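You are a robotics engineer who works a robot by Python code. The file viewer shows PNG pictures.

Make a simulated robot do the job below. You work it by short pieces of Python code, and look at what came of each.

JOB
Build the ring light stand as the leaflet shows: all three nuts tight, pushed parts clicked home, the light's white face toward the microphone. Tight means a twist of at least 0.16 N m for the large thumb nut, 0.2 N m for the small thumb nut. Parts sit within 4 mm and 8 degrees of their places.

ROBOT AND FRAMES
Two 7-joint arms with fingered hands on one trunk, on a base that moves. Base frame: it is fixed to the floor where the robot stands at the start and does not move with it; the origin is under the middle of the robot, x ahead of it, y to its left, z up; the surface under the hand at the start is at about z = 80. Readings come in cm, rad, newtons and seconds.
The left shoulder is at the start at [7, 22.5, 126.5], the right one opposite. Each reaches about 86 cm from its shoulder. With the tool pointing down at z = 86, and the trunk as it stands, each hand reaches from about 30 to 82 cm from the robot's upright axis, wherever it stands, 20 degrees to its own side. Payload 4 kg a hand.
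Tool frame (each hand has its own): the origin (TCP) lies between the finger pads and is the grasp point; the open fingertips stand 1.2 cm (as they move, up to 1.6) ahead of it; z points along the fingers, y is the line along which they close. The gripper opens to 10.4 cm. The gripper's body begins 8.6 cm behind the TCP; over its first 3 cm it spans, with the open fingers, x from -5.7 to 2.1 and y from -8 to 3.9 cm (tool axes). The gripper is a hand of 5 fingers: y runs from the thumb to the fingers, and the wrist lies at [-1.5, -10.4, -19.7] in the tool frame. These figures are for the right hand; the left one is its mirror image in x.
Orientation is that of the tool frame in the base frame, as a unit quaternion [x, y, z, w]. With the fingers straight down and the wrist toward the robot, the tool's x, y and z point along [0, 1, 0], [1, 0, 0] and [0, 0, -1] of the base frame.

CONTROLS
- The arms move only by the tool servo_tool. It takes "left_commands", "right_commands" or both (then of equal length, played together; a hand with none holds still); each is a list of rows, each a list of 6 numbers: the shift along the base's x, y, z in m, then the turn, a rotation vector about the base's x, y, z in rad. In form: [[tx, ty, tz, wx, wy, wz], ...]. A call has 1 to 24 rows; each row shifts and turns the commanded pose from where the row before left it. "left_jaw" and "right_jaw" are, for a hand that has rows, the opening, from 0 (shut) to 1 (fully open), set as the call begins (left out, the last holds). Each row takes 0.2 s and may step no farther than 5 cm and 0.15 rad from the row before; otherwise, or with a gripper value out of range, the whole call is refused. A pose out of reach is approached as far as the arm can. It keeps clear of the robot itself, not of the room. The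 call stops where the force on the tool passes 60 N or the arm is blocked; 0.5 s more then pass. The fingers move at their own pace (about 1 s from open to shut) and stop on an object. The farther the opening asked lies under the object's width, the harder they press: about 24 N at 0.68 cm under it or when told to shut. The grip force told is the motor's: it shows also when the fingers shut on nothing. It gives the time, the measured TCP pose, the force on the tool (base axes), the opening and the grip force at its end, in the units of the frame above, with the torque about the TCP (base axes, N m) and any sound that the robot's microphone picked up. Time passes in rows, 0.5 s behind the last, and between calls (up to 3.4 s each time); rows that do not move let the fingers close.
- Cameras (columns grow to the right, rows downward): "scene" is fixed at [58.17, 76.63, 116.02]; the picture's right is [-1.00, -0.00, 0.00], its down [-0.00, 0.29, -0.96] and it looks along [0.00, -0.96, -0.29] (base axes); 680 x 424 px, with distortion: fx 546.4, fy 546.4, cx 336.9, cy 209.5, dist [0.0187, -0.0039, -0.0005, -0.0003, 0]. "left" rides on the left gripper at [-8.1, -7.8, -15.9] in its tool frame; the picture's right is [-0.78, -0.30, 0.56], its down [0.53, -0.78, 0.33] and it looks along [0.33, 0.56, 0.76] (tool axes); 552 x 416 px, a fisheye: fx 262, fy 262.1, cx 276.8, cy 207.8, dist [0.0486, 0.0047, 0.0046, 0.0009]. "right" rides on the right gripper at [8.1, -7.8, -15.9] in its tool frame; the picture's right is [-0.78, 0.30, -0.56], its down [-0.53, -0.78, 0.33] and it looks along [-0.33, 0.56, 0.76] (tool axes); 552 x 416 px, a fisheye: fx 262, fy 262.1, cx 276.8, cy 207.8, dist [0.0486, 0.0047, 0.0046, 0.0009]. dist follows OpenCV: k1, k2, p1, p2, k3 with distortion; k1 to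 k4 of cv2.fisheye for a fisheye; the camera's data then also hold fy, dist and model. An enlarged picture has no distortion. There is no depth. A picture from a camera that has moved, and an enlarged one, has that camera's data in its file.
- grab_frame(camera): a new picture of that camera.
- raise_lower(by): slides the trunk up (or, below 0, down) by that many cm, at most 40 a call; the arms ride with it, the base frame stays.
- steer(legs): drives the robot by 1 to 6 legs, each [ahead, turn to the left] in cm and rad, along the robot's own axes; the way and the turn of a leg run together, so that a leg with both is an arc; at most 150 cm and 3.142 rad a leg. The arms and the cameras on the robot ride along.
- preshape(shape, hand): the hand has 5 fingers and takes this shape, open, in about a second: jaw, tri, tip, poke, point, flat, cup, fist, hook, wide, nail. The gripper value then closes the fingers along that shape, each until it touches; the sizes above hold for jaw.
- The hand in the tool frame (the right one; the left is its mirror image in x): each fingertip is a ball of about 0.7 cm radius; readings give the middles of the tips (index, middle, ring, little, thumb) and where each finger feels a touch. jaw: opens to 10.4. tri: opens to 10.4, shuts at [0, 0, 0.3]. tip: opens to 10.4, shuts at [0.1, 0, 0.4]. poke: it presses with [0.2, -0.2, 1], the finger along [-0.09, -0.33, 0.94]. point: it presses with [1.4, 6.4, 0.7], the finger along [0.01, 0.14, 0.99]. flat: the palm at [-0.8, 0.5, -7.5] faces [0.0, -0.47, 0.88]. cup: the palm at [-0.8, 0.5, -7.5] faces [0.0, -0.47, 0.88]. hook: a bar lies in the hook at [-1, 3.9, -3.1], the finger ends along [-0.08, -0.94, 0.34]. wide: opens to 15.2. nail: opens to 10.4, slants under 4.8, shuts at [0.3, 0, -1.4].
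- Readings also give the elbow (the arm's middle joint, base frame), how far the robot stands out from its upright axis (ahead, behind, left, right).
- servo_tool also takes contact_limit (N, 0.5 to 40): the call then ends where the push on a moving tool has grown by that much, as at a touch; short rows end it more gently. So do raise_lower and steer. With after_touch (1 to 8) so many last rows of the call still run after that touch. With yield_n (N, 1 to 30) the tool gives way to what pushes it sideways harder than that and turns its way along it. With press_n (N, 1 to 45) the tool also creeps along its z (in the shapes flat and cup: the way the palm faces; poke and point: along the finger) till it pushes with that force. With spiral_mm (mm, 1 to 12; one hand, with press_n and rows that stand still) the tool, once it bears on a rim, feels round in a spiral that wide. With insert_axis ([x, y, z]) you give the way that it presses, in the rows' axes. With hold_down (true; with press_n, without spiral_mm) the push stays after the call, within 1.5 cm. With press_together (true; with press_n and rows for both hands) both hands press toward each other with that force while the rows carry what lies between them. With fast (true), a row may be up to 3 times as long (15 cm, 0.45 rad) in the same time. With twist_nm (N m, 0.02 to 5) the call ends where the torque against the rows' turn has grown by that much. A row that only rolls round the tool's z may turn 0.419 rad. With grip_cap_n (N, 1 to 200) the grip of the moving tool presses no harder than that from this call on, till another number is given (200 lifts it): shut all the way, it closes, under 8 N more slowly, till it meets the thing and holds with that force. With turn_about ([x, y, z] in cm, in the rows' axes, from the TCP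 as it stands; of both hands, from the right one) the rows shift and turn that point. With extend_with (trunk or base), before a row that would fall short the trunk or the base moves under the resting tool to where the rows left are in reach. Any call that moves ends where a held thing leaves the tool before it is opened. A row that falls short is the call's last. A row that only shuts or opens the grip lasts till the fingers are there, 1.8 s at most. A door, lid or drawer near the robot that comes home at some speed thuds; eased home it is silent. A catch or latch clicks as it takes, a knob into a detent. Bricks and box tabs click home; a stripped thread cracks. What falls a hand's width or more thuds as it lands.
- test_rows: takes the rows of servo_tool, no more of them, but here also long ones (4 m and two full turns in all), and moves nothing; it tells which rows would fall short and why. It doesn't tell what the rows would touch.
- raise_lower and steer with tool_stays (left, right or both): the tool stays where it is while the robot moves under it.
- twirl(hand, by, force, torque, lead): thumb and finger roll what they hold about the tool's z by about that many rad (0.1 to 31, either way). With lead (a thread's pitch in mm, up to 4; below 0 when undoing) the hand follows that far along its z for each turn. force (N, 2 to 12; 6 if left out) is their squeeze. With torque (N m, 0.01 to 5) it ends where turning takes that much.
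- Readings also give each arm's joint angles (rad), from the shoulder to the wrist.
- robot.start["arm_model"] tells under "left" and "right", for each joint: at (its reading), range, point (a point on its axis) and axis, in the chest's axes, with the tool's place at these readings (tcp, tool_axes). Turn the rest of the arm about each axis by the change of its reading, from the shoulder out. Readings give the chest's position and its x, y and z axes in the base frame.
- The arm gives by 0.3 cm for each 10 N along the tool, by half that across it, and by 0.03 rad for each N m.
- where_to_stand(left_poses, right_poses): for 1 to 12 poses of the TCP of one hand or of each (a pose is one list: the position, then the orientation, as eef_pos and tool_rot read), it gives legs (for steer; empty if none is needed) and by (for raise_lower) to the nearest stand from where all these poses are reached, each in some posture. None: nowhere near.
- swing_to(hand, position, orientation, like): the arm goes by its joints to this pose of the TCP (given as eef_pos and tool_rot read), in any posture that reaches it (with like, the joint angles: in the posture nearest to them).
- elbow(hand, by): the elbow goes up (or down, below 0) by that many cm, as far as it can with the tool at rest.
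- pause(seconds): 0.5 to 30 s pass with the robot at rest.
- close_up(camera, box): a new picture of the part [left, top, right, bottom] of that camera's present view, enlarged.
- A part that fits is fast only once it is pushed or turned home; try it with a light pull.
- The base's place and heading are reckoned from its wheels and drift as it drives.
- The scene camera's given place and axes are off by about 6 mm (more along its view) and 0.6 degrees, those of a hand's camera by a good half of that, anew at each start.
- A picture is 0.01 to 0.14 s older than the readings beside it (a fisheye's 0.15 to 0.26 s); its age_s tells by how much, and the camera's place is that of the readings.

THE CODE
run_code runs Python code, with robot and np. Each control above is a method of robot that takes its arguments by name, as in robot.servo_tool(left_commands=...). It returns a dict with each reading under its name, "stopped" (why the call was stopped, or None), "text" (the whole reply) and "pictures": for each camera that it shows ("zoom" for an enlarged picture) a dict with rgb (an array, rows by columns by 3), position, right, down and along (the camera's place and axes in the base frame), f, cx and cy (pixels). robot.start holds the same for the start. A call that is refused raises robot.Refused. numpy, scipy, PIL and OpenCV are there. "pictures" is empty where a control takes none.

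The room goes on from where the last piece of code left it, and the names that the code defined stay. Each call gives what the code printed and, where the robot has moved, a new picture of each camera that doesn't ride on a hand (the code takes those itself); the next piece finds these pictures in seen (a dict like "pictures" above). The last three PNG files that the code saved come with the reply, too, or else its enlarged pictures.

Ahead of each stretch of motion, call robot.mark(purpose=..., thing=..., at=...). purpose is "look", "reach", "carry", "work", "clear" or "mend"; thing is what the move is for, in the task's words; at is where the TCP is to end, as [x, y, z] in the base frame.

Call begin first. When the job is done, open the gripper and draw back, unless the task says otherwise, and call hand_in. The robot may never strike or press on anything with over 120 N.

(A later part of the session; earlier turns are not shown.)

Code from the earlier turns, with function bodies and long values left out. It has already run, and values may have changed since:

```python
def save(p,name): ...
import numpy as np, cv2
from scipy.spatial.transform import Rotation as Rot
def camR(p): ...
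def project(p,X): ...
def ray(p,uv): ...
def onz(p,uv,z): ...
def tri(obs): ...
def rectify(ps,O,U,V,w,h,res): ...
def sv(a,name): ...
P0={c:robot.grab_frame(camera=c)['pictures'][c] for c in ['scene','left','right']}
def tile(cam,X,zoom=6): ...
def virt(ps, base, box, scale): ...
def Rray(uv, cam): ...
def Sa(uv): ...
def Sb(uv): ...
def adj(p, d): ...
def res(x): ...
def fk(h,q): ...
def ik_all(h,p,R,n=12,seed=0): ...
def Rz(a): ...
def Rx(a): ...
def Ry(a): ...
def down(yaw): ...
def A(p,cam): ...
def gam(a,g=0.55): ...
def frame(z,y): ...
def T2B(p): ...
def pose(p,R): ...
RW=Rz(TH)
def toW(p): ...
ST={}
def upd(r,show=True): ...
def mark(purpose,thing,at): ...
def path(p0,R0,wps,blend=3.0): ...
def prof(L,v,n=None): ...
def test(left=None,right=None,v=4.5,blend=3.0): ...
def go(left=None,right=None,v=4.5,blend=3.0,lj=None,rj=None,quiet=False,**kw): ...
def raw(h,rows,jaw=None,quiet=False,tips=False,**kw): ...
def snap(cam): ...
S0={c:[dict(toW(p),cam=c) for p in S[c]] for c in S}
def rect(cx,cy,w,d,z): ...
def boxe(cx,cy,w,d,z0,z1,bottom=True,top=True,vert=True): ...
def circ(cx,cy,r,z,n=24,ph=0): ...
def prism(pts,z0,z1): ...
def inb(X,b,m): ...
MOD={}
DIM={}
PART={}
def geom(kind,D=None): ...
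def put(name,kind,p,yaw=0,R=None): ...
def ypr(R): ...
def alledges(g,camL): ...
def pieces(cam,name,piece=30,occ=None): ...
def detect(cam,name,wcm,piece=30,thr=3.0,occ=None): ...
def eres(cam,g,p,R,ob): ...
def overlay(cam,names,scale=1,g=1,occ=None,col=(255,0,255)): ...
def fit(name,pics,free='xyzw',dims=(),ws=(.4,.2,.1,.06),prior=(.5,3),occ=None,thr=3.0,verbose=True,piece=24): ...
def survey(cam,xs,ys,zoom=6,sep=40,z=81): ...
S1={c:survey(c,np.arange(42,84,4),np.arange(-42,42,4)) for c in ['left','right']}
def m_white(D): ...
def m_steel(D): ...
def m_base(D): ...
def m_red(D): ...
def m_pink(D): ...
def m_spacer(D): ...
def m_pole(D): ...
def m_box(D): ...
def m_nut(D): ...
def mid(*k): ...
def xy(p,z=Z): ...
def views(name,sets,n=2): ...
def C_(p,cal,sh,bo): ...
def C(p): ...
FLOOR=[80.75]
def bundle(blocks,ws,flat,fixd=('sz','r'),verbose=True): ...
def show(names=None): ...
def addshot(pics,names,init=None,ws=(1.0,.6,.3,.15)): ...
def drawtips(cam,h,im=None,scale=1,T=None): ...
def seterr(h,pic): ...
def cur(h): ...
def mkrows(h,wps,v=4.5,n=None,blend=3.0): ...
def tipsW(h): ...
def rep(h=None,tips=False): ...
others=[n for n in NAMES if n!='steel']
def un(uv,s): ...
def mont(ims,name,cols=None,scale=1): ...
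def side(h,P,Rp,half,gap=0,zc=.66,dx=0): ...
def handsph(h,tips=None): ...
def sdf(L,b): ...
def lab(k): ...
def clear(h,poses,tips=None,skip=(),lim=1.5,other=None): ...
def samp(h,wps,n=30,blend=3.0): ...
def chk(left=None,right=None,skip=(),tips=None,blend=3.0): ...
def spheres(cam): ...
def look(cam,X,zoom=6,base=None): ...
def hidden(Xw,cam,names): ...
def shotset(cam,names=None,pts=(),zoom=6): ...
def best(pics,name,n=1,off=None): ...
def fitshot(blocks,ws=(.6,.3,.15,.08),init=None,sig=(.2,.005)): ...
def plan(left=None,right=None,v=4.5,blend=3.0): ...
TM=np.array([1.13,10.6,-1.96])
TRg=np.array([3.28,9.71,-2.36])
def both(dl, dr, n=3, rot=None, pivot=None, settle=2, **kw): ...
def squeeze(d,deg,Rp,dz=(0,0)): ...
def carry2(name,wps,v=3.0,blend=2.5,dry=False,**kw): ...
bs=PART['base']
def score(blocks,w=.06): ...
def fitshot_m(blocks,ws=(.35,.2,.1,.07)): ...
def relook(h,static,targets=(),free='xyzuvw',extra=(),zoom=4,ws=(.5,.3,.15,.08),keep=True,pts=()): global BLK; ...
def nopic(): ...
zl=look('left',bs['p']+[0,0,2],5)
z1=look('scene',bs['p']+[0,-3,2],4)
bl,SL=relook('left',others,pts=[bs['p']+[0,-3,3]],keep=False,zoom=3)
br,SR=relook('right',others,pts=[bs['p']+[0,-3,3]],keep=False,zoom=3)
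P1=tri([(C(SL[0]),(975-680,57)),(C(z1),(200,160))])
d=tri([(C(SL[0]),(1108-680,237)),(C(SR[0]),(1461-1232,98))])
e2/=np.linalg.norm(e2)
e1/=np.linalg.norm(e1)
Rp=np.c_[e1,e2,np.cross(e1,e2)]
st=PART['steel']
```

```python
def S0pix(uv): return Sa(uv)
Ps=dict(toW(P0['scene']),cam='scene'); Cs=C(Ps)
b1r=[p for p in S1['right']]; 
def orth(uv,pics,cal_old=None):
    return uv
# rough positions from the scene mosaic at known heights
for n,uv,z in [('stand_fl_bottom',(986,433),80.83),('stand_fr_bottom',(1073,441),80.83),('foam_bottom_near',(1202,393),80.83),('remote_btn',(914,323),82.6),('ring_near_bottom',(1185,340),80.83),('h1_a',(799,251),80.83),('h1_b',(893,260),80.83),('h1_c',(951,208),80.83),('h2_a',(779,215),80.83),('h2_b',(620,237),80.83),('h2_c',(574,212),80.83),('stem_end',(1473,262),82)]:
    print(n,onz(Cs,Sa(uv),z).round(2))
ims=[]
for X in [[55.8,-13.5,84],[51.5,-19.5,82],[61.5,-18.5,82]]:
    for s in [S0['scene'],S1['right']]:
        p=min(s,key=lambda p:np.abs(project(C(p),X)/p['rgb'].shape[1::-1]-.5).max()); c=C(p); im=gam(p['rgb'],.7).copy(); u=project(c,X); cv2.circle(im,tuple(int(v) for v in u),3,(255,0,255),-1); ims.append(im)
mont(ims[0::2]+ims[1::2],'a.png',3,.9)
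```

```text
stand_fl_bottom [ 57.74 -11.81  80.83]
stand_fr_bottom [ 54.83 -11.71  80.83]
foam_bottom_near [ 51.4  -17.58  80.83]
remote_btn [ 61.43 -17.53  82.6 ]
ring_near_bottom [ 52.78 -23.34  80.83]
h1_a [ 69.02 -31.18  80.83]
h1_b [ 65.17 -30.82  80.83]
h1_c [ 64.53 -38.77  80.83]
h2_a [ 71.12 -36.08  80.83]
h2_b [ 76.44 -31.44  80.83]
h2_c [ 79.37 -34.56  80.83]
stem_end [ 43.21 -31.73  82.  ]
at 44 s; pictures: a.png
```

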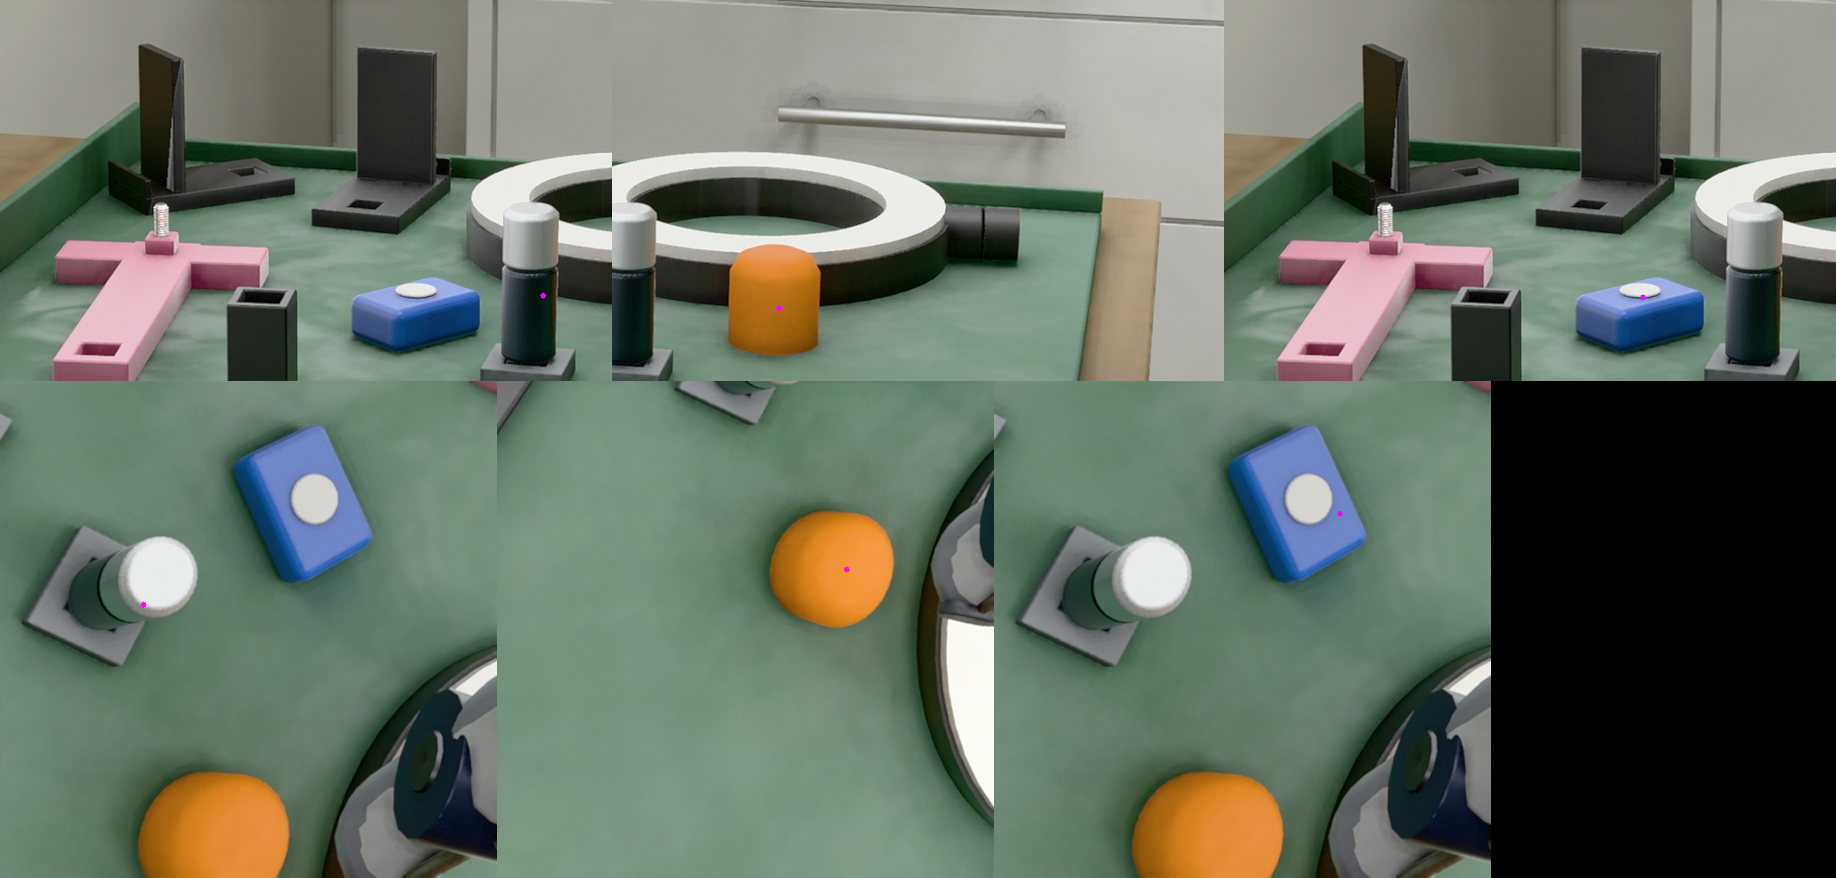

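```python
lib11='''
def m_mic(D): return (circ(0,0,D['r2'],D['z2'],16)+circ(0,0,D['r2']-.2,D['t'],16)+circ(0,0,D['r1'],D['z1'],16)+boxe(0,0,D['k'],D['k'],0,D['z1'],top=False),[('c',0,0,D['r1'],D['z1'],D['z2']),('c',0,0,D['r2'],D['z2'],D['t']-.1),(0,0,D['k'],D['k'],0,D['z1'])],[],[(0,0,D['r1'],D['z1']+.2,D['z2']-.2),(0,0,D['r2'],D['z2']+.2,D['t']-.3)])
def m_foam(D): return (circ(0,0,D['r1'],0,20)+circ(0,0,D['r2'],D['t'],12),[('c',0,0,D['r1'],0,D['z1']),('c',0,0,D['r2'],0,D['t'])],[],[(0,0,D['r1'],.2,D['z1'])])
def m_ring(D):
    # local: ring in xy plane, white face up, stem toward -x
    r=D['rs'];xe=-D['xe'];zc=D['zc']
    e=circ(0,0,D['ro'],0,48)+circ(0,0,D['ro'],D['t1'],48)+circ(0,0,D['wo'],D['t'],48)+circ(0,0,D['wi'],D['t'],40)+circ(0,0,D['ri'],0,40)
    a=np.arange(17)*np.pi/8; c=[(xe,r*np.cos(t),zc+r*np.sin(t)) for t in a]; e+=[(c[i],c[i+1]) for i in range(16)]
    return (e,[('c',0,0,D['ro'],0,D['t1']),('c',0,0,D['wo'],0,D['t']),((xe-D['ro'])/2,0,-xe-D['ro'],r*1.4,zc-r*.7,zc+r*.7)],[('c',0,0,D['ri'],-1,9)])
def m_holder(D):
    # origin at the square hole, upright toward -x (the stand's front)
    c=(D['x0']+D['x1'])/2;l=D['x1']-D['x0']
    e=boxe(c,0,l,D['w'],0,D['t'])+rect(0,0,D['h'],D['h'],D['t'])+rect(0,0,D['h'],D['h'],0)+boxe(D['ux'],0,D['ut'],D['uw'],D['t'],D['uz'])+boxe(D['x0']+D['lt']/2,0,D['lt'],D['w'],D['t'],D['lz'],bottom=False)
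    return (e,[(c,0,l,D['w'],0,D['t']),(D['ux'],0,D['ut'],D['uw'],0,D['uz']),(D['x0']+D['lt']/2,0,D['lt'],D['w'],0,D['lz'])],[(0,0,D['h'],D['h'],-1,3)])
def m_remote(D):
    a,b,t,c=D['a'],D['b'],D['t'],D['c']
    e=[]
    for z,i in [(t-c,c),(c,c)]:
        e+=[((-a/2+.4,s*(b/2-i),z),(a/2-.4,s*(b/2-i),z)) for s in (-1,1)]+[((s*(a/2-i),-b/2+.4,z),(s*(a/2-i),b/2-.4,z)) for s in (-1,1)]
    return (e+circ(0,0,D['br'],t+.1,16),[(0,0,a-2*c,b-2*c,0,t-c)],[])
MOD.update(mic=m_mic,foam=m_foam,ring=m_ring,holder=m_holder,remote=m_remote,mstand=m_box)
'''
open('/workdir/lib11.py','w').write(lib11); exec(lib11)
DIM.update(mic=dict(r1=.98,r2=1.03,z1=.9,z2=4.4,t=6.6,k=1.4),foam=dict(r1=1.7,r2=1.0,z1=2.9,t=3.7),ring=dict(ro=8.0,wo=7.9,ri=5.2,wi=5.3,t1=1.8,t=2.3,rs=1.15,xe=11,zc=1.15),
 holder=dict(x0=-6.3,x1=1.6,w=3.8,t=.8,h=1.3,ux=-4.6,ut=.55,uw=3.5,uz=6.3,lt=.3,lz=1.5),remote=dict(a=4.3,b=2.95,t=1.6,c=.08,br=.8),mstand=dict(a=2.95,b=2.95,t=.95))
F=FLOOR[0]
put('mstand','mstand',[56.3,-13.25,F]); put('mic','mic',[56.3,-13.25,F+.1]); put('foam','foam',[51.45,-19.25,F]); put('remote','remote',[61.45,-17.6,F],50)
put('ring','ring',[54.1,-31.3,F],2); put('h1','holder',[67.0,-32.6,F],85); put('h2','holder',[73.6,-36.6,F],-137)
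old=[S0['scene'],S0['right'],S1['right'],S1['left']]
for n,d in [('mstand',['a','b','t']),('mic',['r1','r2','z2','t']),('foam',['r1']),('remote',['a','b','t','br']),('ring',['ro','wo','ri','wi','t1','t','xe'])]:
    fit(n,views(n,old,2 if n=='ring' else 1),'xy' if n in('mic','foam') else 'xyw',dims=d,ws=(.4,.25,.12,.08),prior=(.5,8),occ=['mic','mstand','foam','remote','ring'])
N2=['mstand','mic','foam','remote','ring','h1','h2']
zs=[best(S0['scene'],'mic')[0],best(S0['scene'],'ring')[0],best(S0['scene'],'h1')[0],best(S1['right'],'mic')[0],best(S1['right'],'ring')[0],best(S0['right'],'h1')[0]]
mont([overlay(C(p),N2,1,.6,occ=N2) for p in zs],'a.png',3,.9)
```

```text
mstand [ 56.324 -13.321  80.831] ypr [0.12 0.   0.  ] {'a': 2.994, 'b': 2.7, 't': 0.713} n [14, 11, 9, 0] med [0.6, 1.05, 0.39, None] sd [0.013 0.016 0.014 0.022 0.029 0.015]
mic [ 56.27  -13.138  80.931] ypr [0. 0. 0.] {'r1': 0.982, 'r2': 1.001, 'z2': 4.468, 't': 6.49} n [37, 16, 14, 2] med [0.15, 0.62, 0.45, 0.41] sd [0.009 0.019 0.01  0.01  0.022 0.018]
foam [ 51.665 -19.166  80.831] ypr [0. 0. 0.] {'r1': 1.701} n [17, 10, 4] med [0.4, 0.26, 0.32] sd [0.01  0.019 0.009]
remote [ 61.531 -17.463  80.831] ypr [53.24  0.    0.  ] {'a': 4.309, 'b': 2.962, 't': 1.683, 'br': 0.897} n [24, 3, 21, 11] med [0.3, 0.45, 0.1, 0.45] sd [0.01  0.011 0.008 0.022 0.022 0.02  0.025]
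ring [ 54.054 -31.122  80.831] ypr [3.21 0.   0.  ] {'ro': 8.021, 'wo': 7.834, 'ri': 5.197, 'wi': 5.402, 't1': 1.911, 't': 2.158, 'xe': 10.843} n [101, 148, 124, 30, 29] med [0.18, 0.09, 0.19, 0.74, 0.72] sd [0.004 0.008 0.011 0.007 0.005 0.009 0.005 0.013 0.006 0.012]
at 44 s; pictures: a.png
```

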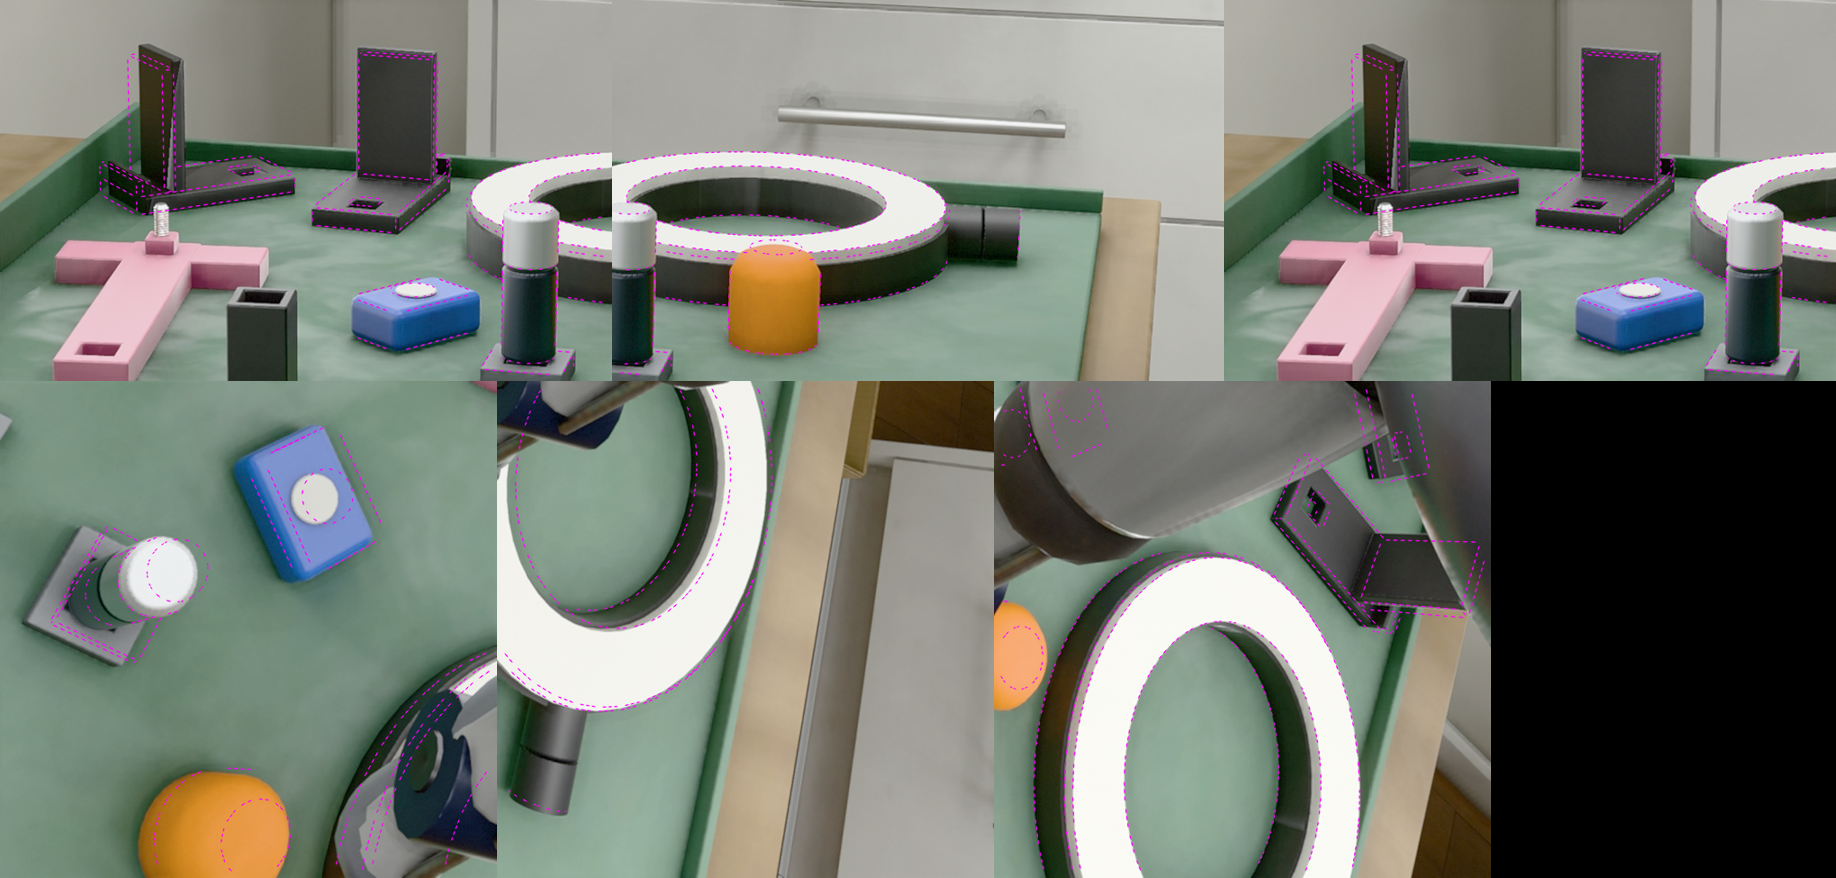

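```python
st=PART['steel']
def tipto(h,c,R):
    m=np.array([1 if h=='left' else -1,1,1]); return c-R@((TM+TRg)/2*m),R
def Rside(h,extra,Rp=np.eye(3)):
    R=side(h,np.zeros(3),Rp,5)[1]; return Rot.from_rotvec(Rp[:,0]*np.radians(extra)*(1 if h=='right' else -1)).as_matrix()@R
Rr=Rside('right',11,Rz(-.5)); Rl=Rside('left',3,Rz(-.5))
cr=np.array([51.7,-9.5,81.68]); cl=st['p']+st['R']@[0,5.57+.55+.35,.42]
print(cl)
c0=tipsW('right')[1:3].mean(0)
wr=[tipto('right',[51.7,-9.5,84.5],Rr),tipto('right',cr,Rr)]; wl=[tipto('left',cl+[0,.8,-.3],Rl),tipto('left',cl,Rl)]
chk(wl,wr,blend=1); test(wl,wr)
```

```text
[51.754  2.764 86.473]
clear left {'steel': (-0.52, 'middle8', 29)}
clear right {'steel': (0.19, 'middle8', 26), 'base': (1.08, 'middle8', 29), 'mic': (1.46, 'thumb8', 29), 'floor': (0.1, 'middle8', 29)}
5 rows: every row is in reach
left fingertips at the last pose, as now bent (base frame): [[53.7, -9.9, 88.5], [51.9, -10.1, 86.8], [50.0, -8.6, 86.6], [47.1, -7.6, 87.8], [54.6, -9.4, 93.8]]
right fingertips at the last pose, as now bent (base frame): [[51.0, -21.9, 83.8], [49.5, -21.2, 81.8], [47.2, -20.7, 81.8], [44.2, -20.3, 83.1], [51.4, -23.0, 89.0]]
at 44 s; pictures: scene
```

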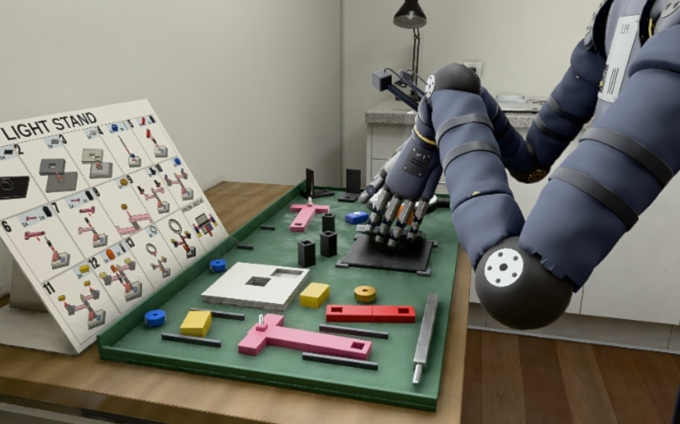

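```python
Rr=Rside('right',14,Rz(-.5)); cl=st['p']+st['R']@[0,5.57+.55,.4]+[0,1.1,0]
wr=[tipto('right',[51.7,-9.5,84.5],Rr),tipto('right',cr,Rr)]; wl=[tipto('left',cl+[0,.8,-.4],Rl),tipto('left',cl,Rl)]
mark('mend','steel weight plate',wr[-1][0])
go(wl,wr,v=1.3,blend=1,quiet=True); rep(None,True)
z1=look('scene',bs['p']+[0,-3,3],6)
bl,SL=relook('left',others,pts=[bs['p']+[0,-3,3]],keep=False,zoom=3.5); br,SR=relook('right',others+['ring'],pts=[bs['p']+[0,-3,3]],keep=False,zoom=3.5)
fit('steel',[z1,SL[0],SR[0]],'xyzuvw',ws=(.2,.1,.08),prior=(.3,2))
for h in ['left','right']: print(h,((tipsW(h)-st['p'])@st['R'])[1:3],tipsW(h)[1:3])
mont([drawtips(C(p),'right',drawtips(C(p),'left',overlay(C(p),['steel'],1,.7))) for p in [z1,SL[0],SR[0]]],'b.png',3)
```

```text
left p [50.19 -2.85 94.75] ypr [ 48.1  54.9 -46.3] F [ 0.1 -0.5  0. ] M [ 0.02  0.   -0.03] w 0.0 g 0.0 q [ 0.52  0.4  -0.77  2.29  0.67 -1.63  2.6 ] el [32. 34. 92.]
  tips [[-1.08, 9.35, -2.1], [1.14, 10.58, -1.96], [3.27, 9.7, -2.32], [5.51, 7.64, -3.54], [-3.97, 5.74, -4.69]]
right p [50.33 -4.91 91.13] ypr [-35.9  62.5  61.7] F [-0.2  0.3 -0.2] M [ 0.02  0.01 -0.01] w 0.02 g 0.1 q [ 0.16  0.61 -0.46  2.29  0.86 -1.27  2.34] el [ 22. -41.  92.]
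  tips [[1.25, 9.63, -2.44], [-1.12, 10.63, -1.84], [-3.24, 9.78, -2.35], [-5.56, 7.6, -3.58], [4.0, 5.58, -4.7]]
   t: 46.4 | left_mean force: [0.09, -0.02, -0.4] | right_mean force: [0.01, 0.1, -0.06] | left joints allow a turn about the tool's z of: [6.283, -0.698] | right joints allow a turn about the tool's z of: [1.047, -6.283] | chest position: [7.94, -1.79, 118.37]
left23 [261, 261, 148] [ 0.07 -0.53  0.05] [ 3.2  1.7 -5. ]
err left [-0.01 -0.46  0.02] [ 3.2  1.7 -5. ]
right24 [140, 140, 58] [-0.16 -0.14 -0.25] [-2.2  0.2 -0.3]
err right [-0.16 -0.17 -0.28] [-2.2  0.2 -0.3]
steel [51.715 -3.031 83.576] ypr [-0.54 -0.34 23.14] {} n [34, 54, 43] med [0.77, 0.65, 0.28] sd [0.005 0.007 0.007 0.001 0.001 0.002]
left [[ 1.113  7.124  0.055]
 [-1.22   7.099  0.055]] [[52.872  3.487 86.433]
 [50.54   3.486 86.41 ]]
right [[ 1.201 -6.623  0.571]
 [-1.136 -6.727  0.639]] [[52.87  -9.357 81.506]
 [50.532 -9.458 81.513]]
at 46 s; pictures: scene, b.png
```

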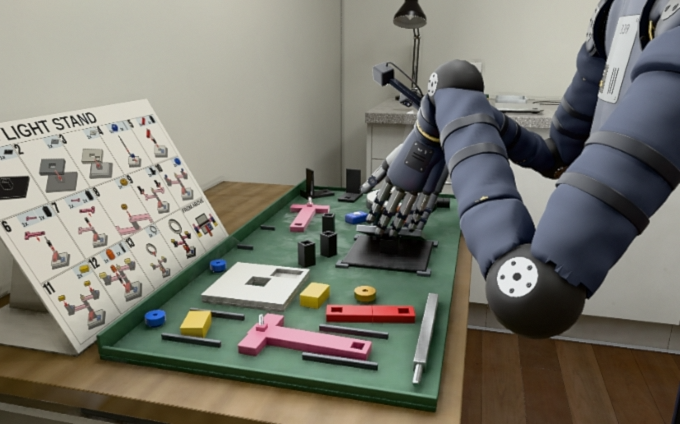

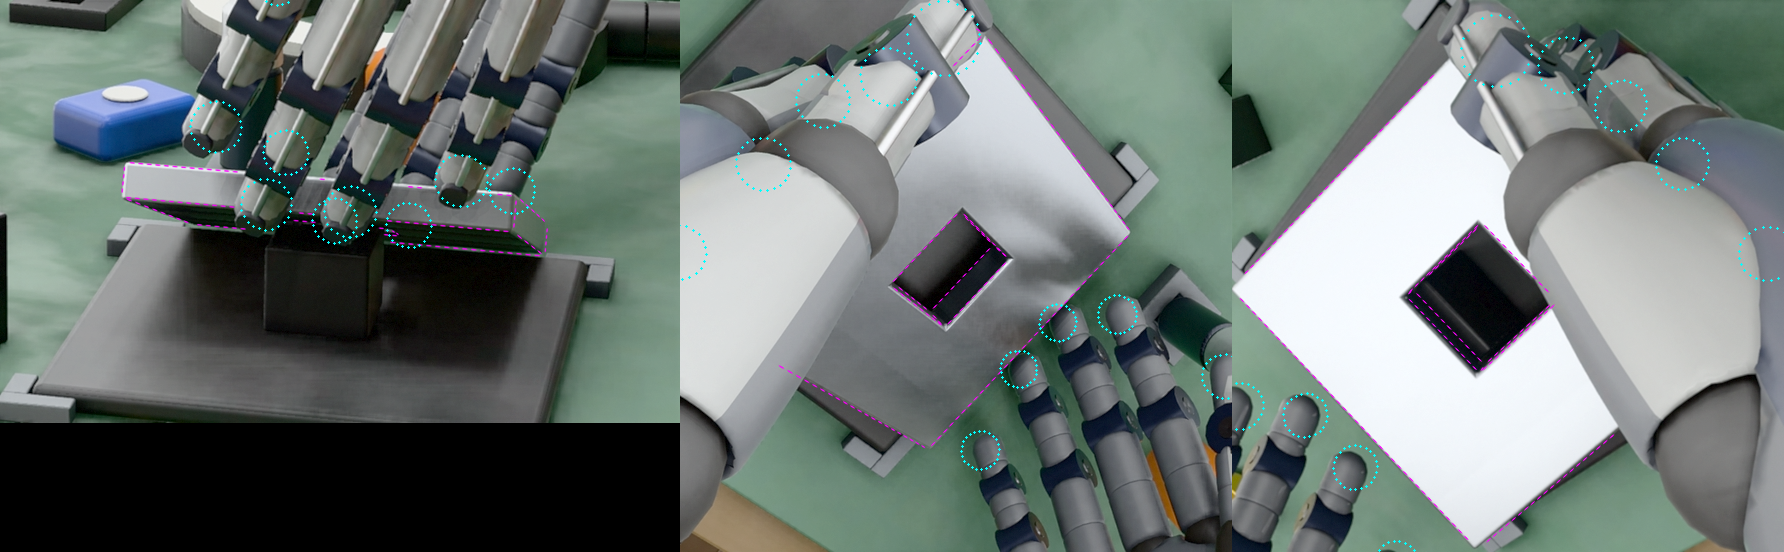

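```python
def seq2(steps,settle=2):
    rows={'left':[],'right':[]}
    for dl,dr,n in steps:
        for h,d in [('left',dl),('right',dr)]: rows[h]+=[[float(x) for x in np.r_[RW@np.array(d,float)/100/n,0,0,0]]]*n
    for h in rows: rows[h]+=[[0.]*6]*settle
    upd(robot.servo_tool(left_commands=rows['left'],right_commands=rows['right']))
    r=ST['r']
    for h in rows: print(h,'meanF',(RW.T@np.array(r[h+'_mean force'])).round(1),'tips',tipsW(h)[1:3].round(2).tolist(),'touch',r.get(h+'_touch'))
    print(r['stopped'])
def see2(fitit=True,name='steel',ws=(.4,.2,.1,.08)):
    global SL,SR,z1
    X=PART[name]['p']; z1=look('scene',X,6)
    bl,SL=relook('left',[n for n in others if n!=name],pts=[X],keep=False,zoom=3.5); br,SR=relook('right',[n for n in others if n!=name]+['ring'],pts=[X],keep=False,zoom=3.5)
    if fitit: fit(name,[z1,SL[0],SR[0]],'xyzuvw',ws=ws,prior=(.6,4))
    pt=PART[name]
    for h in ['left','right']: print(h,((tipsW(h)-pt['p'])@pt['R'])[1:3].round(2).tolist())
    mont([overlay(C(p),[name,'base'],1,.6) for p in [z1,SL[0],SR[0]]],'b.png',3)
seq2([([0,-1.05,-.12],[0,.62,.2],3),([0,-1.0,-.15],[0,1.0,.45],3)])
see2()
```

```text
left meanF [-0.6  5.5  2.5] tips [[53.04, 2.26, 86.16], [50.75, 2.27, 86.16]] touch [None, [1.14, 10.89, -1.65], [3.36, 9.92, -2.02], None, None]
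right meanF [-0.4 -6.7 -3.6] tips [[53.04, -8.85, 81.81], [50.55, -8.89, 81.78]] touch [None, [-1.06, 10.55, -1.88], [-3.36, 9.7, -2.28], None, None]
None
left25 [257, 257, 145] [ 0.14 -0.51 -0.1 ] [-1.4  1.7 -4.5]
err left [ 0.07 -0.53 -0.08] [-1.4  1.7 -4.5]
right26 [139, 139, 91] [-0.16 -0.11 -0.1 ] [ 1.1 -2.   0.7]
err right [-0.14 -0.1  -0.09] [ 1.1 -2.   0.7]
steel [51.723 -3.014 83.552] ypr [-0.76 -0.09 23.42] {} n [36, 49, 40] med [0.57, 0.57, 0.33] sd [0.005 0.008 0.008 0.002 0.001 0.002]
left [[1.33, 5.74, 0.21], [-0.96, 5.73, 0.21]]
right [[1.43, -5.87, 0.83], [-1.06, -5.95, 0.83]]
at 48 s; pictures: scene, b.png
```

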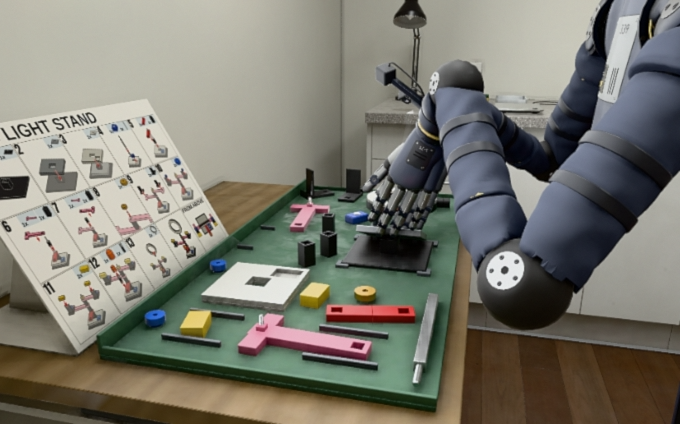

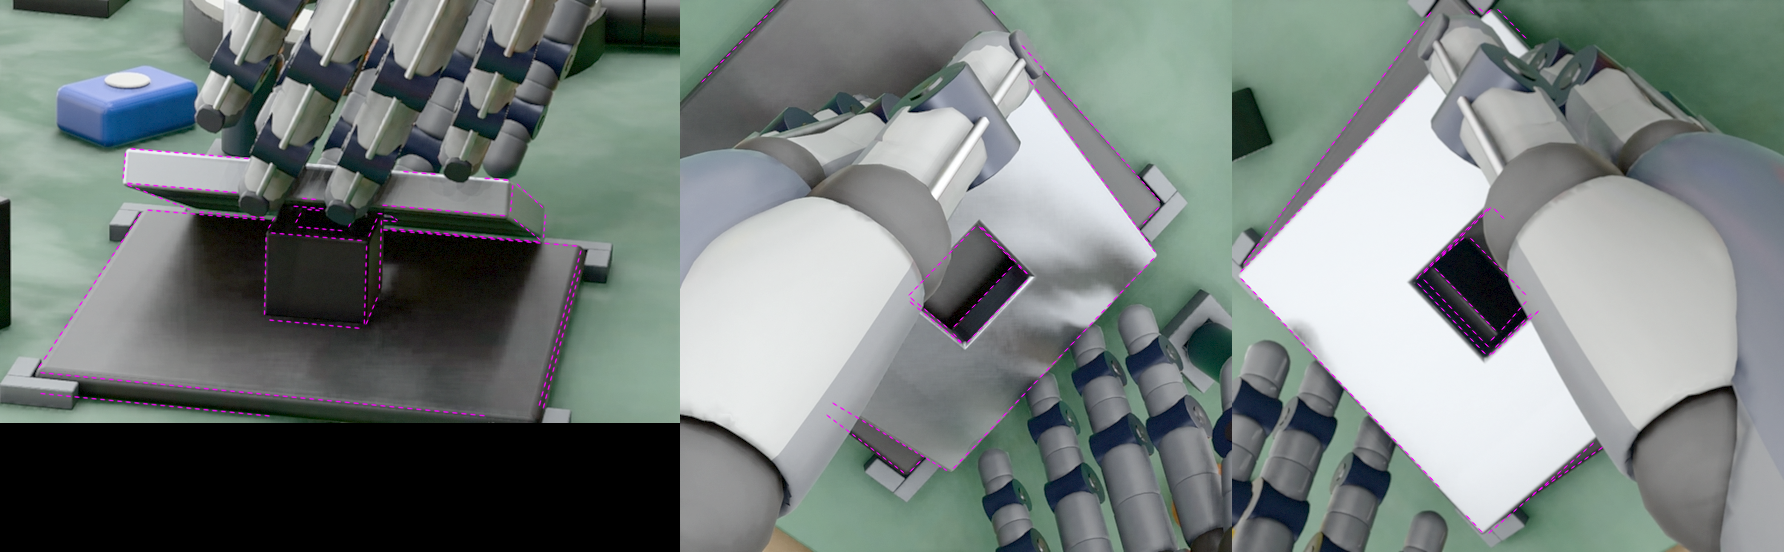

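```python
seq2([([0,-1.3,0.0],[0,1.3,.5],3)])
Fl=RW.T@np.array(ST['r']['left_mean force'])
if Fl[1]>11:
    mark('carry','steel weight plate',[50.5,-.5,90])
    seq2([([0,.15,-.35],[0,-.15,1.45],5)])
    st['p']=np.array([51.72,-3.1,83.9]); st['R']=Rz(-.7)@Rx(11)
see2(ws=(.6,.4,.2,.1,.08))
```

```text
left meanF [-0.7 17.8  3. ] tips [[53.32, 2.04, 86.0], [50.89, 2.16, 85.91]] touch [None, [1.1, 10.84, -1.84], [3.32, 10.05, -2.41], None, None]
right meanF [ -0.7 -18.4  -9.3] tips [[53.03, -8.62, 82.27], [50.68, -8.51, 82.24]] touch [None, [-1.16, 10.66, -2.18], [-3.28, 9.86, -2.58], None, None]
None
left meanF [-0.  25.9 -0.6] tips [[53.36, 2.46, 85.81], [50.97, 2.54, 85.81]] touch [None, [1.07, 10.55, -1.61], [3.31, 9.78, -2.11], None, None]
right meanF [  0.4 -25.7  -8.9] tips [[53.21, -8.72, 84.13], [50.88, -8.7, 84.09]] touch [None, [-1.03, 10.35, -1.61], [-3.15, 9.58, -2.12], None, None]
None
left27 [268, 196, 153] [ 0.09 -0.47 -0.02] [ 3.   1.8 -5.3]
err left [ 0.01 -0.42 -0.04] [ 3.   1.8 -5.3]
right28 [143, 143, 142] [-0.12 -0.17 -0.16] [ 0.  -1.4 -2.3]
err right [-0.07 -0.16 -0.16] [ 0.  -1.4 -2.3]
steel [51.901 -2.919 84.304] ypr [ 0.1  -0.13 11.47] {} n [27, 60, 37] med [0.4, 0.65, 0.33] sd [0.005 0.008 0.012 0.002 0.002 0.002]
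left [[1.42, 5.73, 0.44], [-0.98, 5.81, 0.43]]
right [[1.35, -5.81, 0.93], [-0.98, -5.79, 0.89]]
at 52 s; pictures: scene, b.png
```

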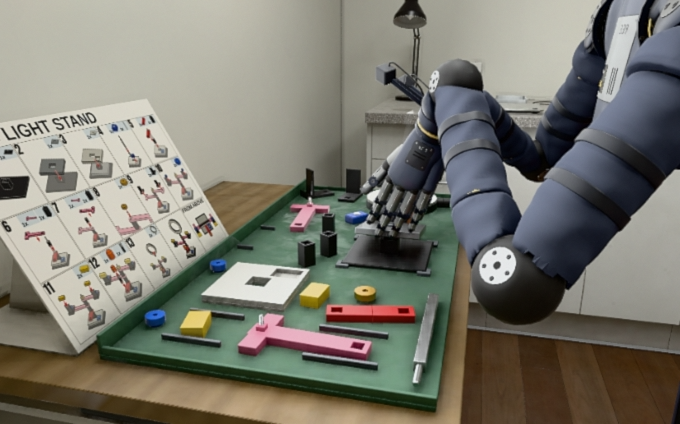

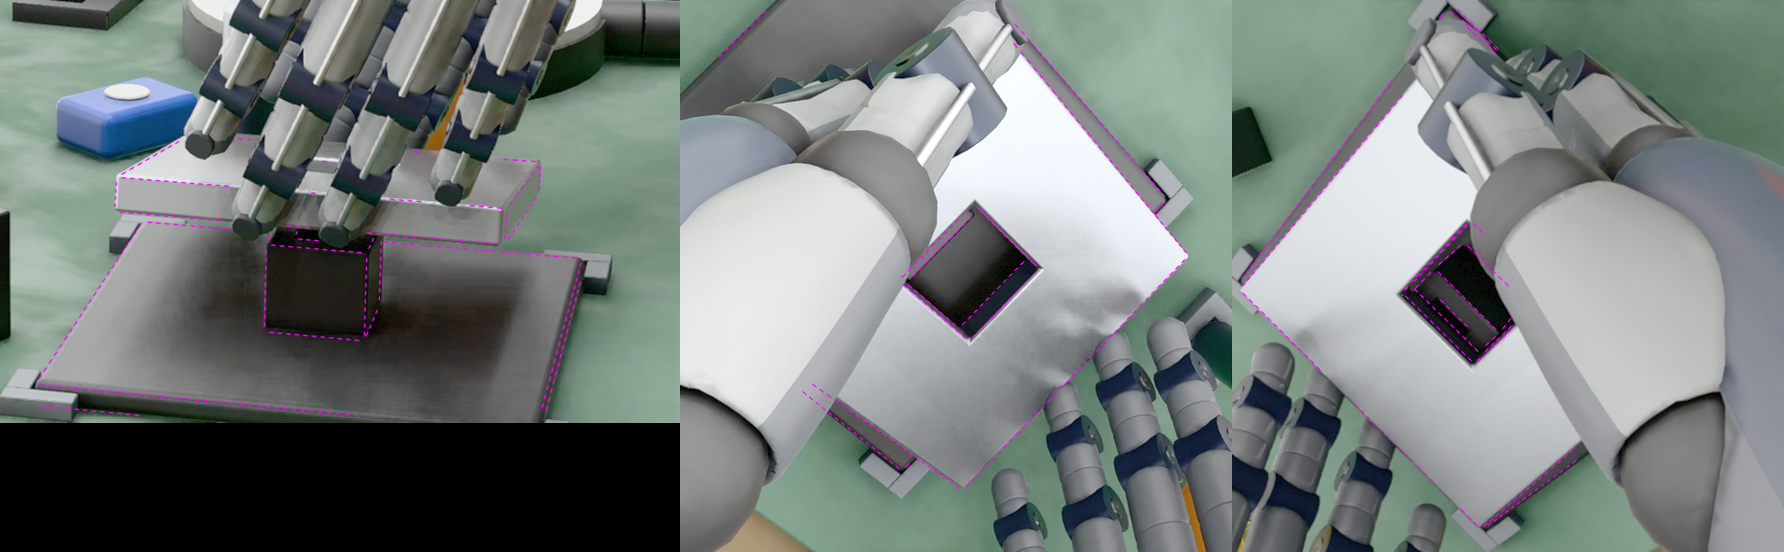

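```python
seq2([([0,1.2,-.2],[0,1.2,-.2],3),([0,1.2,-.1],[0,1.2,-.1],4)])
st['p']=st['p']+[0,2.35,-.3]
see2()
```

```text
left meanF [-0.1 26.2 -0.7] tips [[53.28, 4.71, 85.48], [50.83, 4.8, 85.49]] touch [None, [1.13, 10.5, -1.5], [3.34, 9.55, -1.98], None, None]
right meanF [ -0.2 -27.6  -8.6] tips [[53.12, -6.51, 83.66], [50.82, -6.47, 83.66]] touch [None, [-1.06, 10.37, -1.57], [-3.27, 9.67, -2.08], None, None]
None
left29 [298, 298, 170] [ 0.15 -0.59 -0.15] [ 1.5  2.  -3.6]
err left [ 0.08 -0.56 -0.16] [ 1.5  2.  -3.6]
right30 [163, 163, 83] [-0.11 -0.16 -0.28] [-1.7  0.1 -1.4]
err right [-0.1  -0.19 -0.3 ] [-1.7  0.1 -1.4]
steel [51.843 -0.644 84.034] ypr [-1.31 -0.63 10.25] {} n [32, 52, 38] med [0.47, 0.53, 0.78] sd [0.006 0.008 0.009 0.001 0.002 0.002]
left [[1.39, 5.38, 0.35], [-1.06, 5.42, 0.38]]
right [[1.37, -5.87, 0.53], [-0.92, -5.88, 0.57]]
at 54 s; pictures: scene, b.png
```

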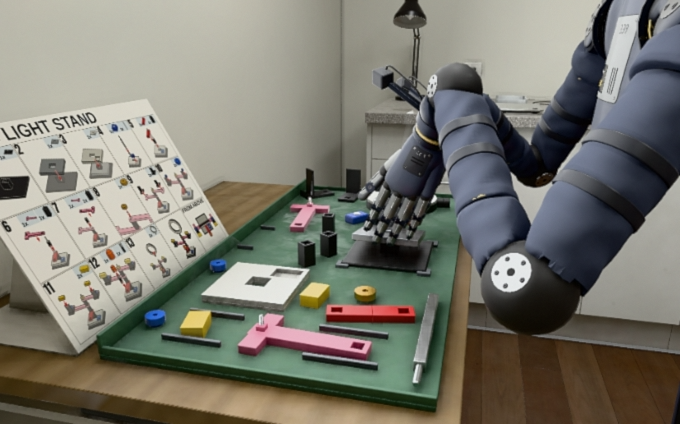

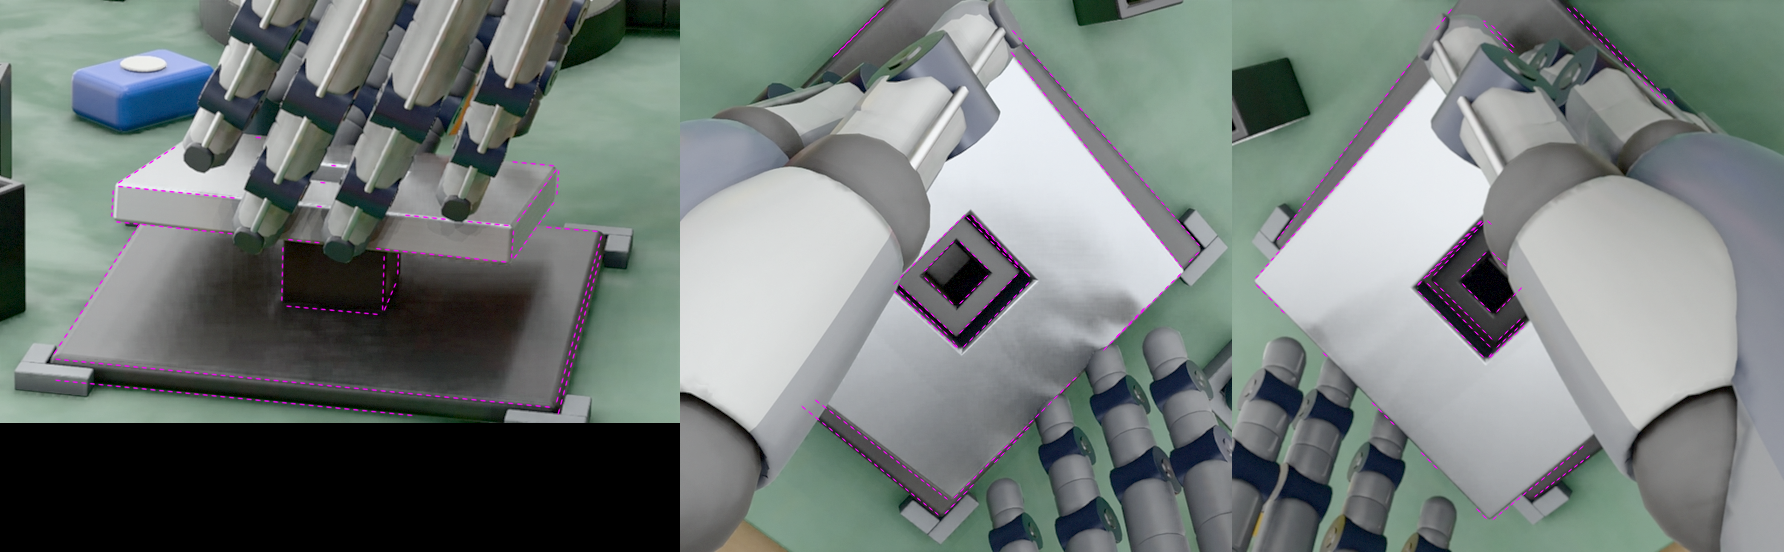

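```python
seq2([([0,.22,-1.55],[0,-.17,-.3],6)])
Fz=ST['r']['left_mean force'][2]+ST['r']['right_mean force'][2]; print(Fz)
if Fz<-6:
    seq2([([0,0,-1.6],[0,-.03,-1.5],5)])
    st['p']=np.array([51.85,-.69,81.7]); st['R']=Rz(-.7)
else:
    st['p']=np.array([51.85,-.69,83.2]); st['R']=Rz(-.7)@Rx(2)
see2(ws=(.5,.3,.15,.08))
```

```text
left meanF [-0.2 25.3 -4.6] tips [[53.18, 4.89, 83.73], [50.75, 4.88, 83.62]] touch [None, [1.11, 10.43, -1.67], [3.34, 9.57, -2.03], None, None]
right meanF [  0.3 -25.5  -4.7] tips [[53.15, -6.63, 83.38], [50.75, -6.47, 83.37]] touch [None, [-1.12, 10.45, -1.47], [-3.28, 9.64, -2.04], None, None]
None
-9.280000000000001
left meanF [-0.4 24.4 -0.9] tips [[53.3, 4.86, 82.24], [50.98, 4.77, 82.26]] touch [None, [1.21, 10.63, -1.59], [3.21, 9.55, -2.05], None, None]
right meanF [ -0.5 -24.9  -0.7] tips [[53.25, -6.58, 82.2], [50.88, -6.67, 82.06]] touch [None, [-1.11, 10.51, -1.48], [-3.28, 9.58, -1.98], None, None]
None
left31 [270, 270, 146] [ 0.01 -0.5  -0.05] [ 1.9  1.1 -3.7]
err left [-0.05 -0.47 -0.07] [ 1.9  1.1 -3.7]
right32 [191, 191, 106] [-0.04 -0.31 -0.25] [-0.6 -1.7 -0.4]
err right [-0.01 -0.32 -0.26] [-0.6 -1.7 -0.4]
steel [51.894 -0.713 81.698] ypr [-0.34  0.24  1.79] {} n [35, 46, 28] med [0.65, 1.3, 1.1] sd [0.007 0.01  0.012 0.002 0.002 0.002]
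left [[1.25, 5.7, 0.47], [-1.07, 5.59, 0.49]]
right [[1.49, -5.96, 0.73], [-0.87, -6.08, 0.58]]
at 58 s; pictures: scene, b.png
```

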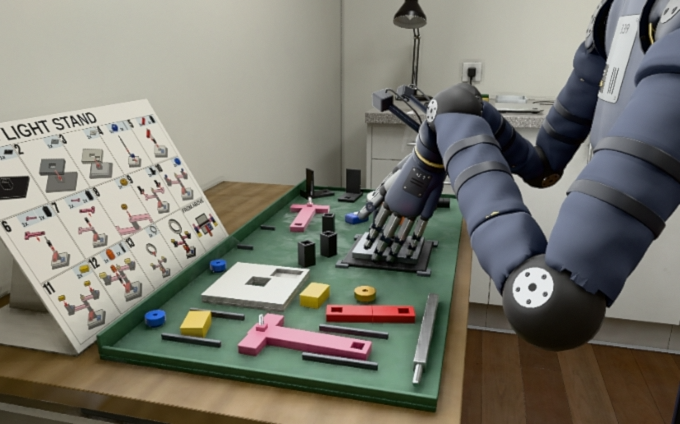

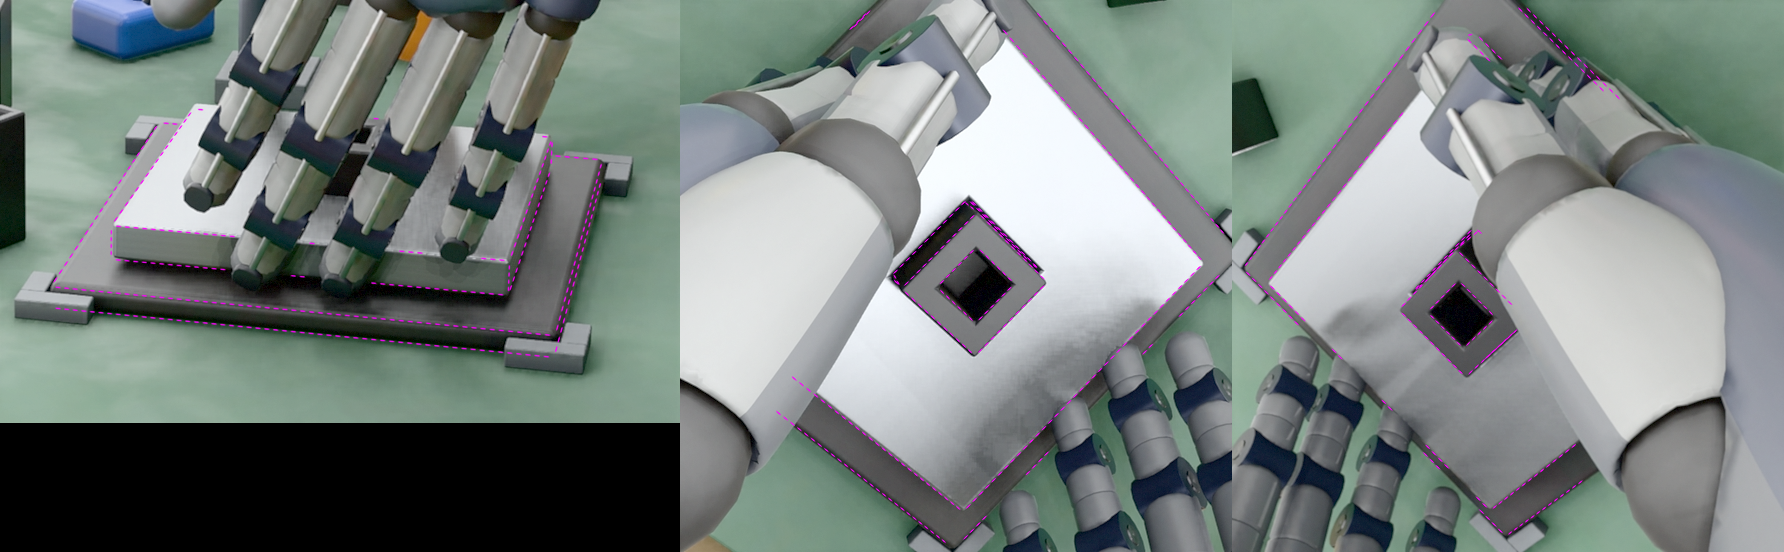

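```python
mark('clear','steel weight plate',cur('right')[0]+[0,-1,0])
seq2([([0,2.7,0.05],[0,-2.7,0.05],6)],settle=0) if False else None
rows={h:[[float(x) for x in np.r_[RW@np.array([0,s*2.7,.05])/100/6,0,0,0]]]*6 for h,s in [('left',1),('right',-1)]}
upd(robot.servo_tool(left_commands=rows['left'],right_commands=rows['right'])); rep(None,True)
put('steel','steel',[51.87,-.69,FLOOR[0]+DIM['base']['t']],-.4)
wh=PART['white']
Rr=Rside('right',2); Rl=Rside('left',4)
cr=wh['p']+[0,-6.29-.55-.5,.78]; cl=wh['p']+[0,6.29+.55+.5,.78]
c1=tipsW('left')[1:3].mean(0); c2=tipsW('right')[1:3].mean(0); print(c1,c2)
wl=[tipto('left',c1+[0,.3,6],cur('left')[1]),tipto('left',cl+[-2,-2,6],Rl),tipto('left',cl+[0,0,3],Rl)]; wr=[tipto('right',c2+[0,-.3,6],cur('right')[1]),tipto('right',cr+[-2,-2,6],Rr),tipto('right',cr+[0,0,3],Rr)]
chk(wl+[tipto('left',cl,Rl)],wr+[tipto('right',cr,Rr)]); test(wl,wr)
```

```text
left p [50.27 -0.46 90.6 ] ypr [ 48.6  54.5 -46. ] F [ 1.3  3.7 -0.8] M [ 0.21 -0.01  0.08] w 0.0 g 0.1 q [ 0.42  0.5  -0.76  2.27  0.64 -1.49  2.53] el [28. 38. 92.]
  tips [[-1.11, 9.5, -2.07], [1.09, 9.91, -1.27], [3.2, 9.11, -1.82], [5.51, 7.64, -3.54], [-3.97, 5.74, -4.69]]
right p [50.4  -2.75 91.82] ypr [-37.5  61.7  60.2] F [-0.7 -4.2  3.8] M [-0.48 -0.02 -0.1 ] w 0.02 g 0.0 q [ 0.22  0.55 -0.52  2.3   0.78 -1.33  2.4 ] el [ 23. -39.  91.]
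  tips [[1.25, 9.63, -2.44], [-1.1, 9.66, -1.01], [-3.16, 8.76, -1.47], [-5.56, 7.6, -3.58], [4.0, 5.58, -4.7]]
   t: 59.9 | left_touch: [-, [1.0, 9.68, -0.85], -, -, -] | right_touch: [-, [-1.35, 10.3, -0.87], [-3.67, 9.44, -1.17], -, -] | left joints allow a turn about the tool's z of: [6.283, -0.873] | right joints allow a turn about the tool's z of: [1.047, -6.283] | chest position: [7.79, -1.84, 118.48]
[51.713  5.117 82.586] [51.705 -6.44  83.126]
clear left {'white': (-0.49, 'middle8', 29), 'steel': (-0.47, 'middle8', 0), 'base': (0.42, 'ring8', 0), 'pinkL': (1.02, 'little7', 29), 'floor': (0.41, 'ring8', 29)}
clear right {'white': (-0.76, 'middle8', 29), 'steel': (-0.03, 'middle8', 0), 'base': (0.94, 'middle8', 0), 'sp1': (-0.39, 'little5', 29), 'floor': (0.47, 'middle8', 29)}
12 rows: every row is in reach
left fingertips at the last pose, as now bent (base frame): [[75.5, 7.7, 86.7], [73.7, 7.4, 85.0], [71.5, 8.2, 85.0], [68.9, 9.9, 86.0], [76.5, 8.3, 91.9]]
right fingertips at the last pose, as now bent (base frame): [[72.4, -6.0, 86.5], [71.0, -4.3, 84.9], [68.7, -3.8, 85.0], [65.5, -4.5, 85.8], [73.0, -6.4, 91.8]]
at 60 s; pictures: scene
```

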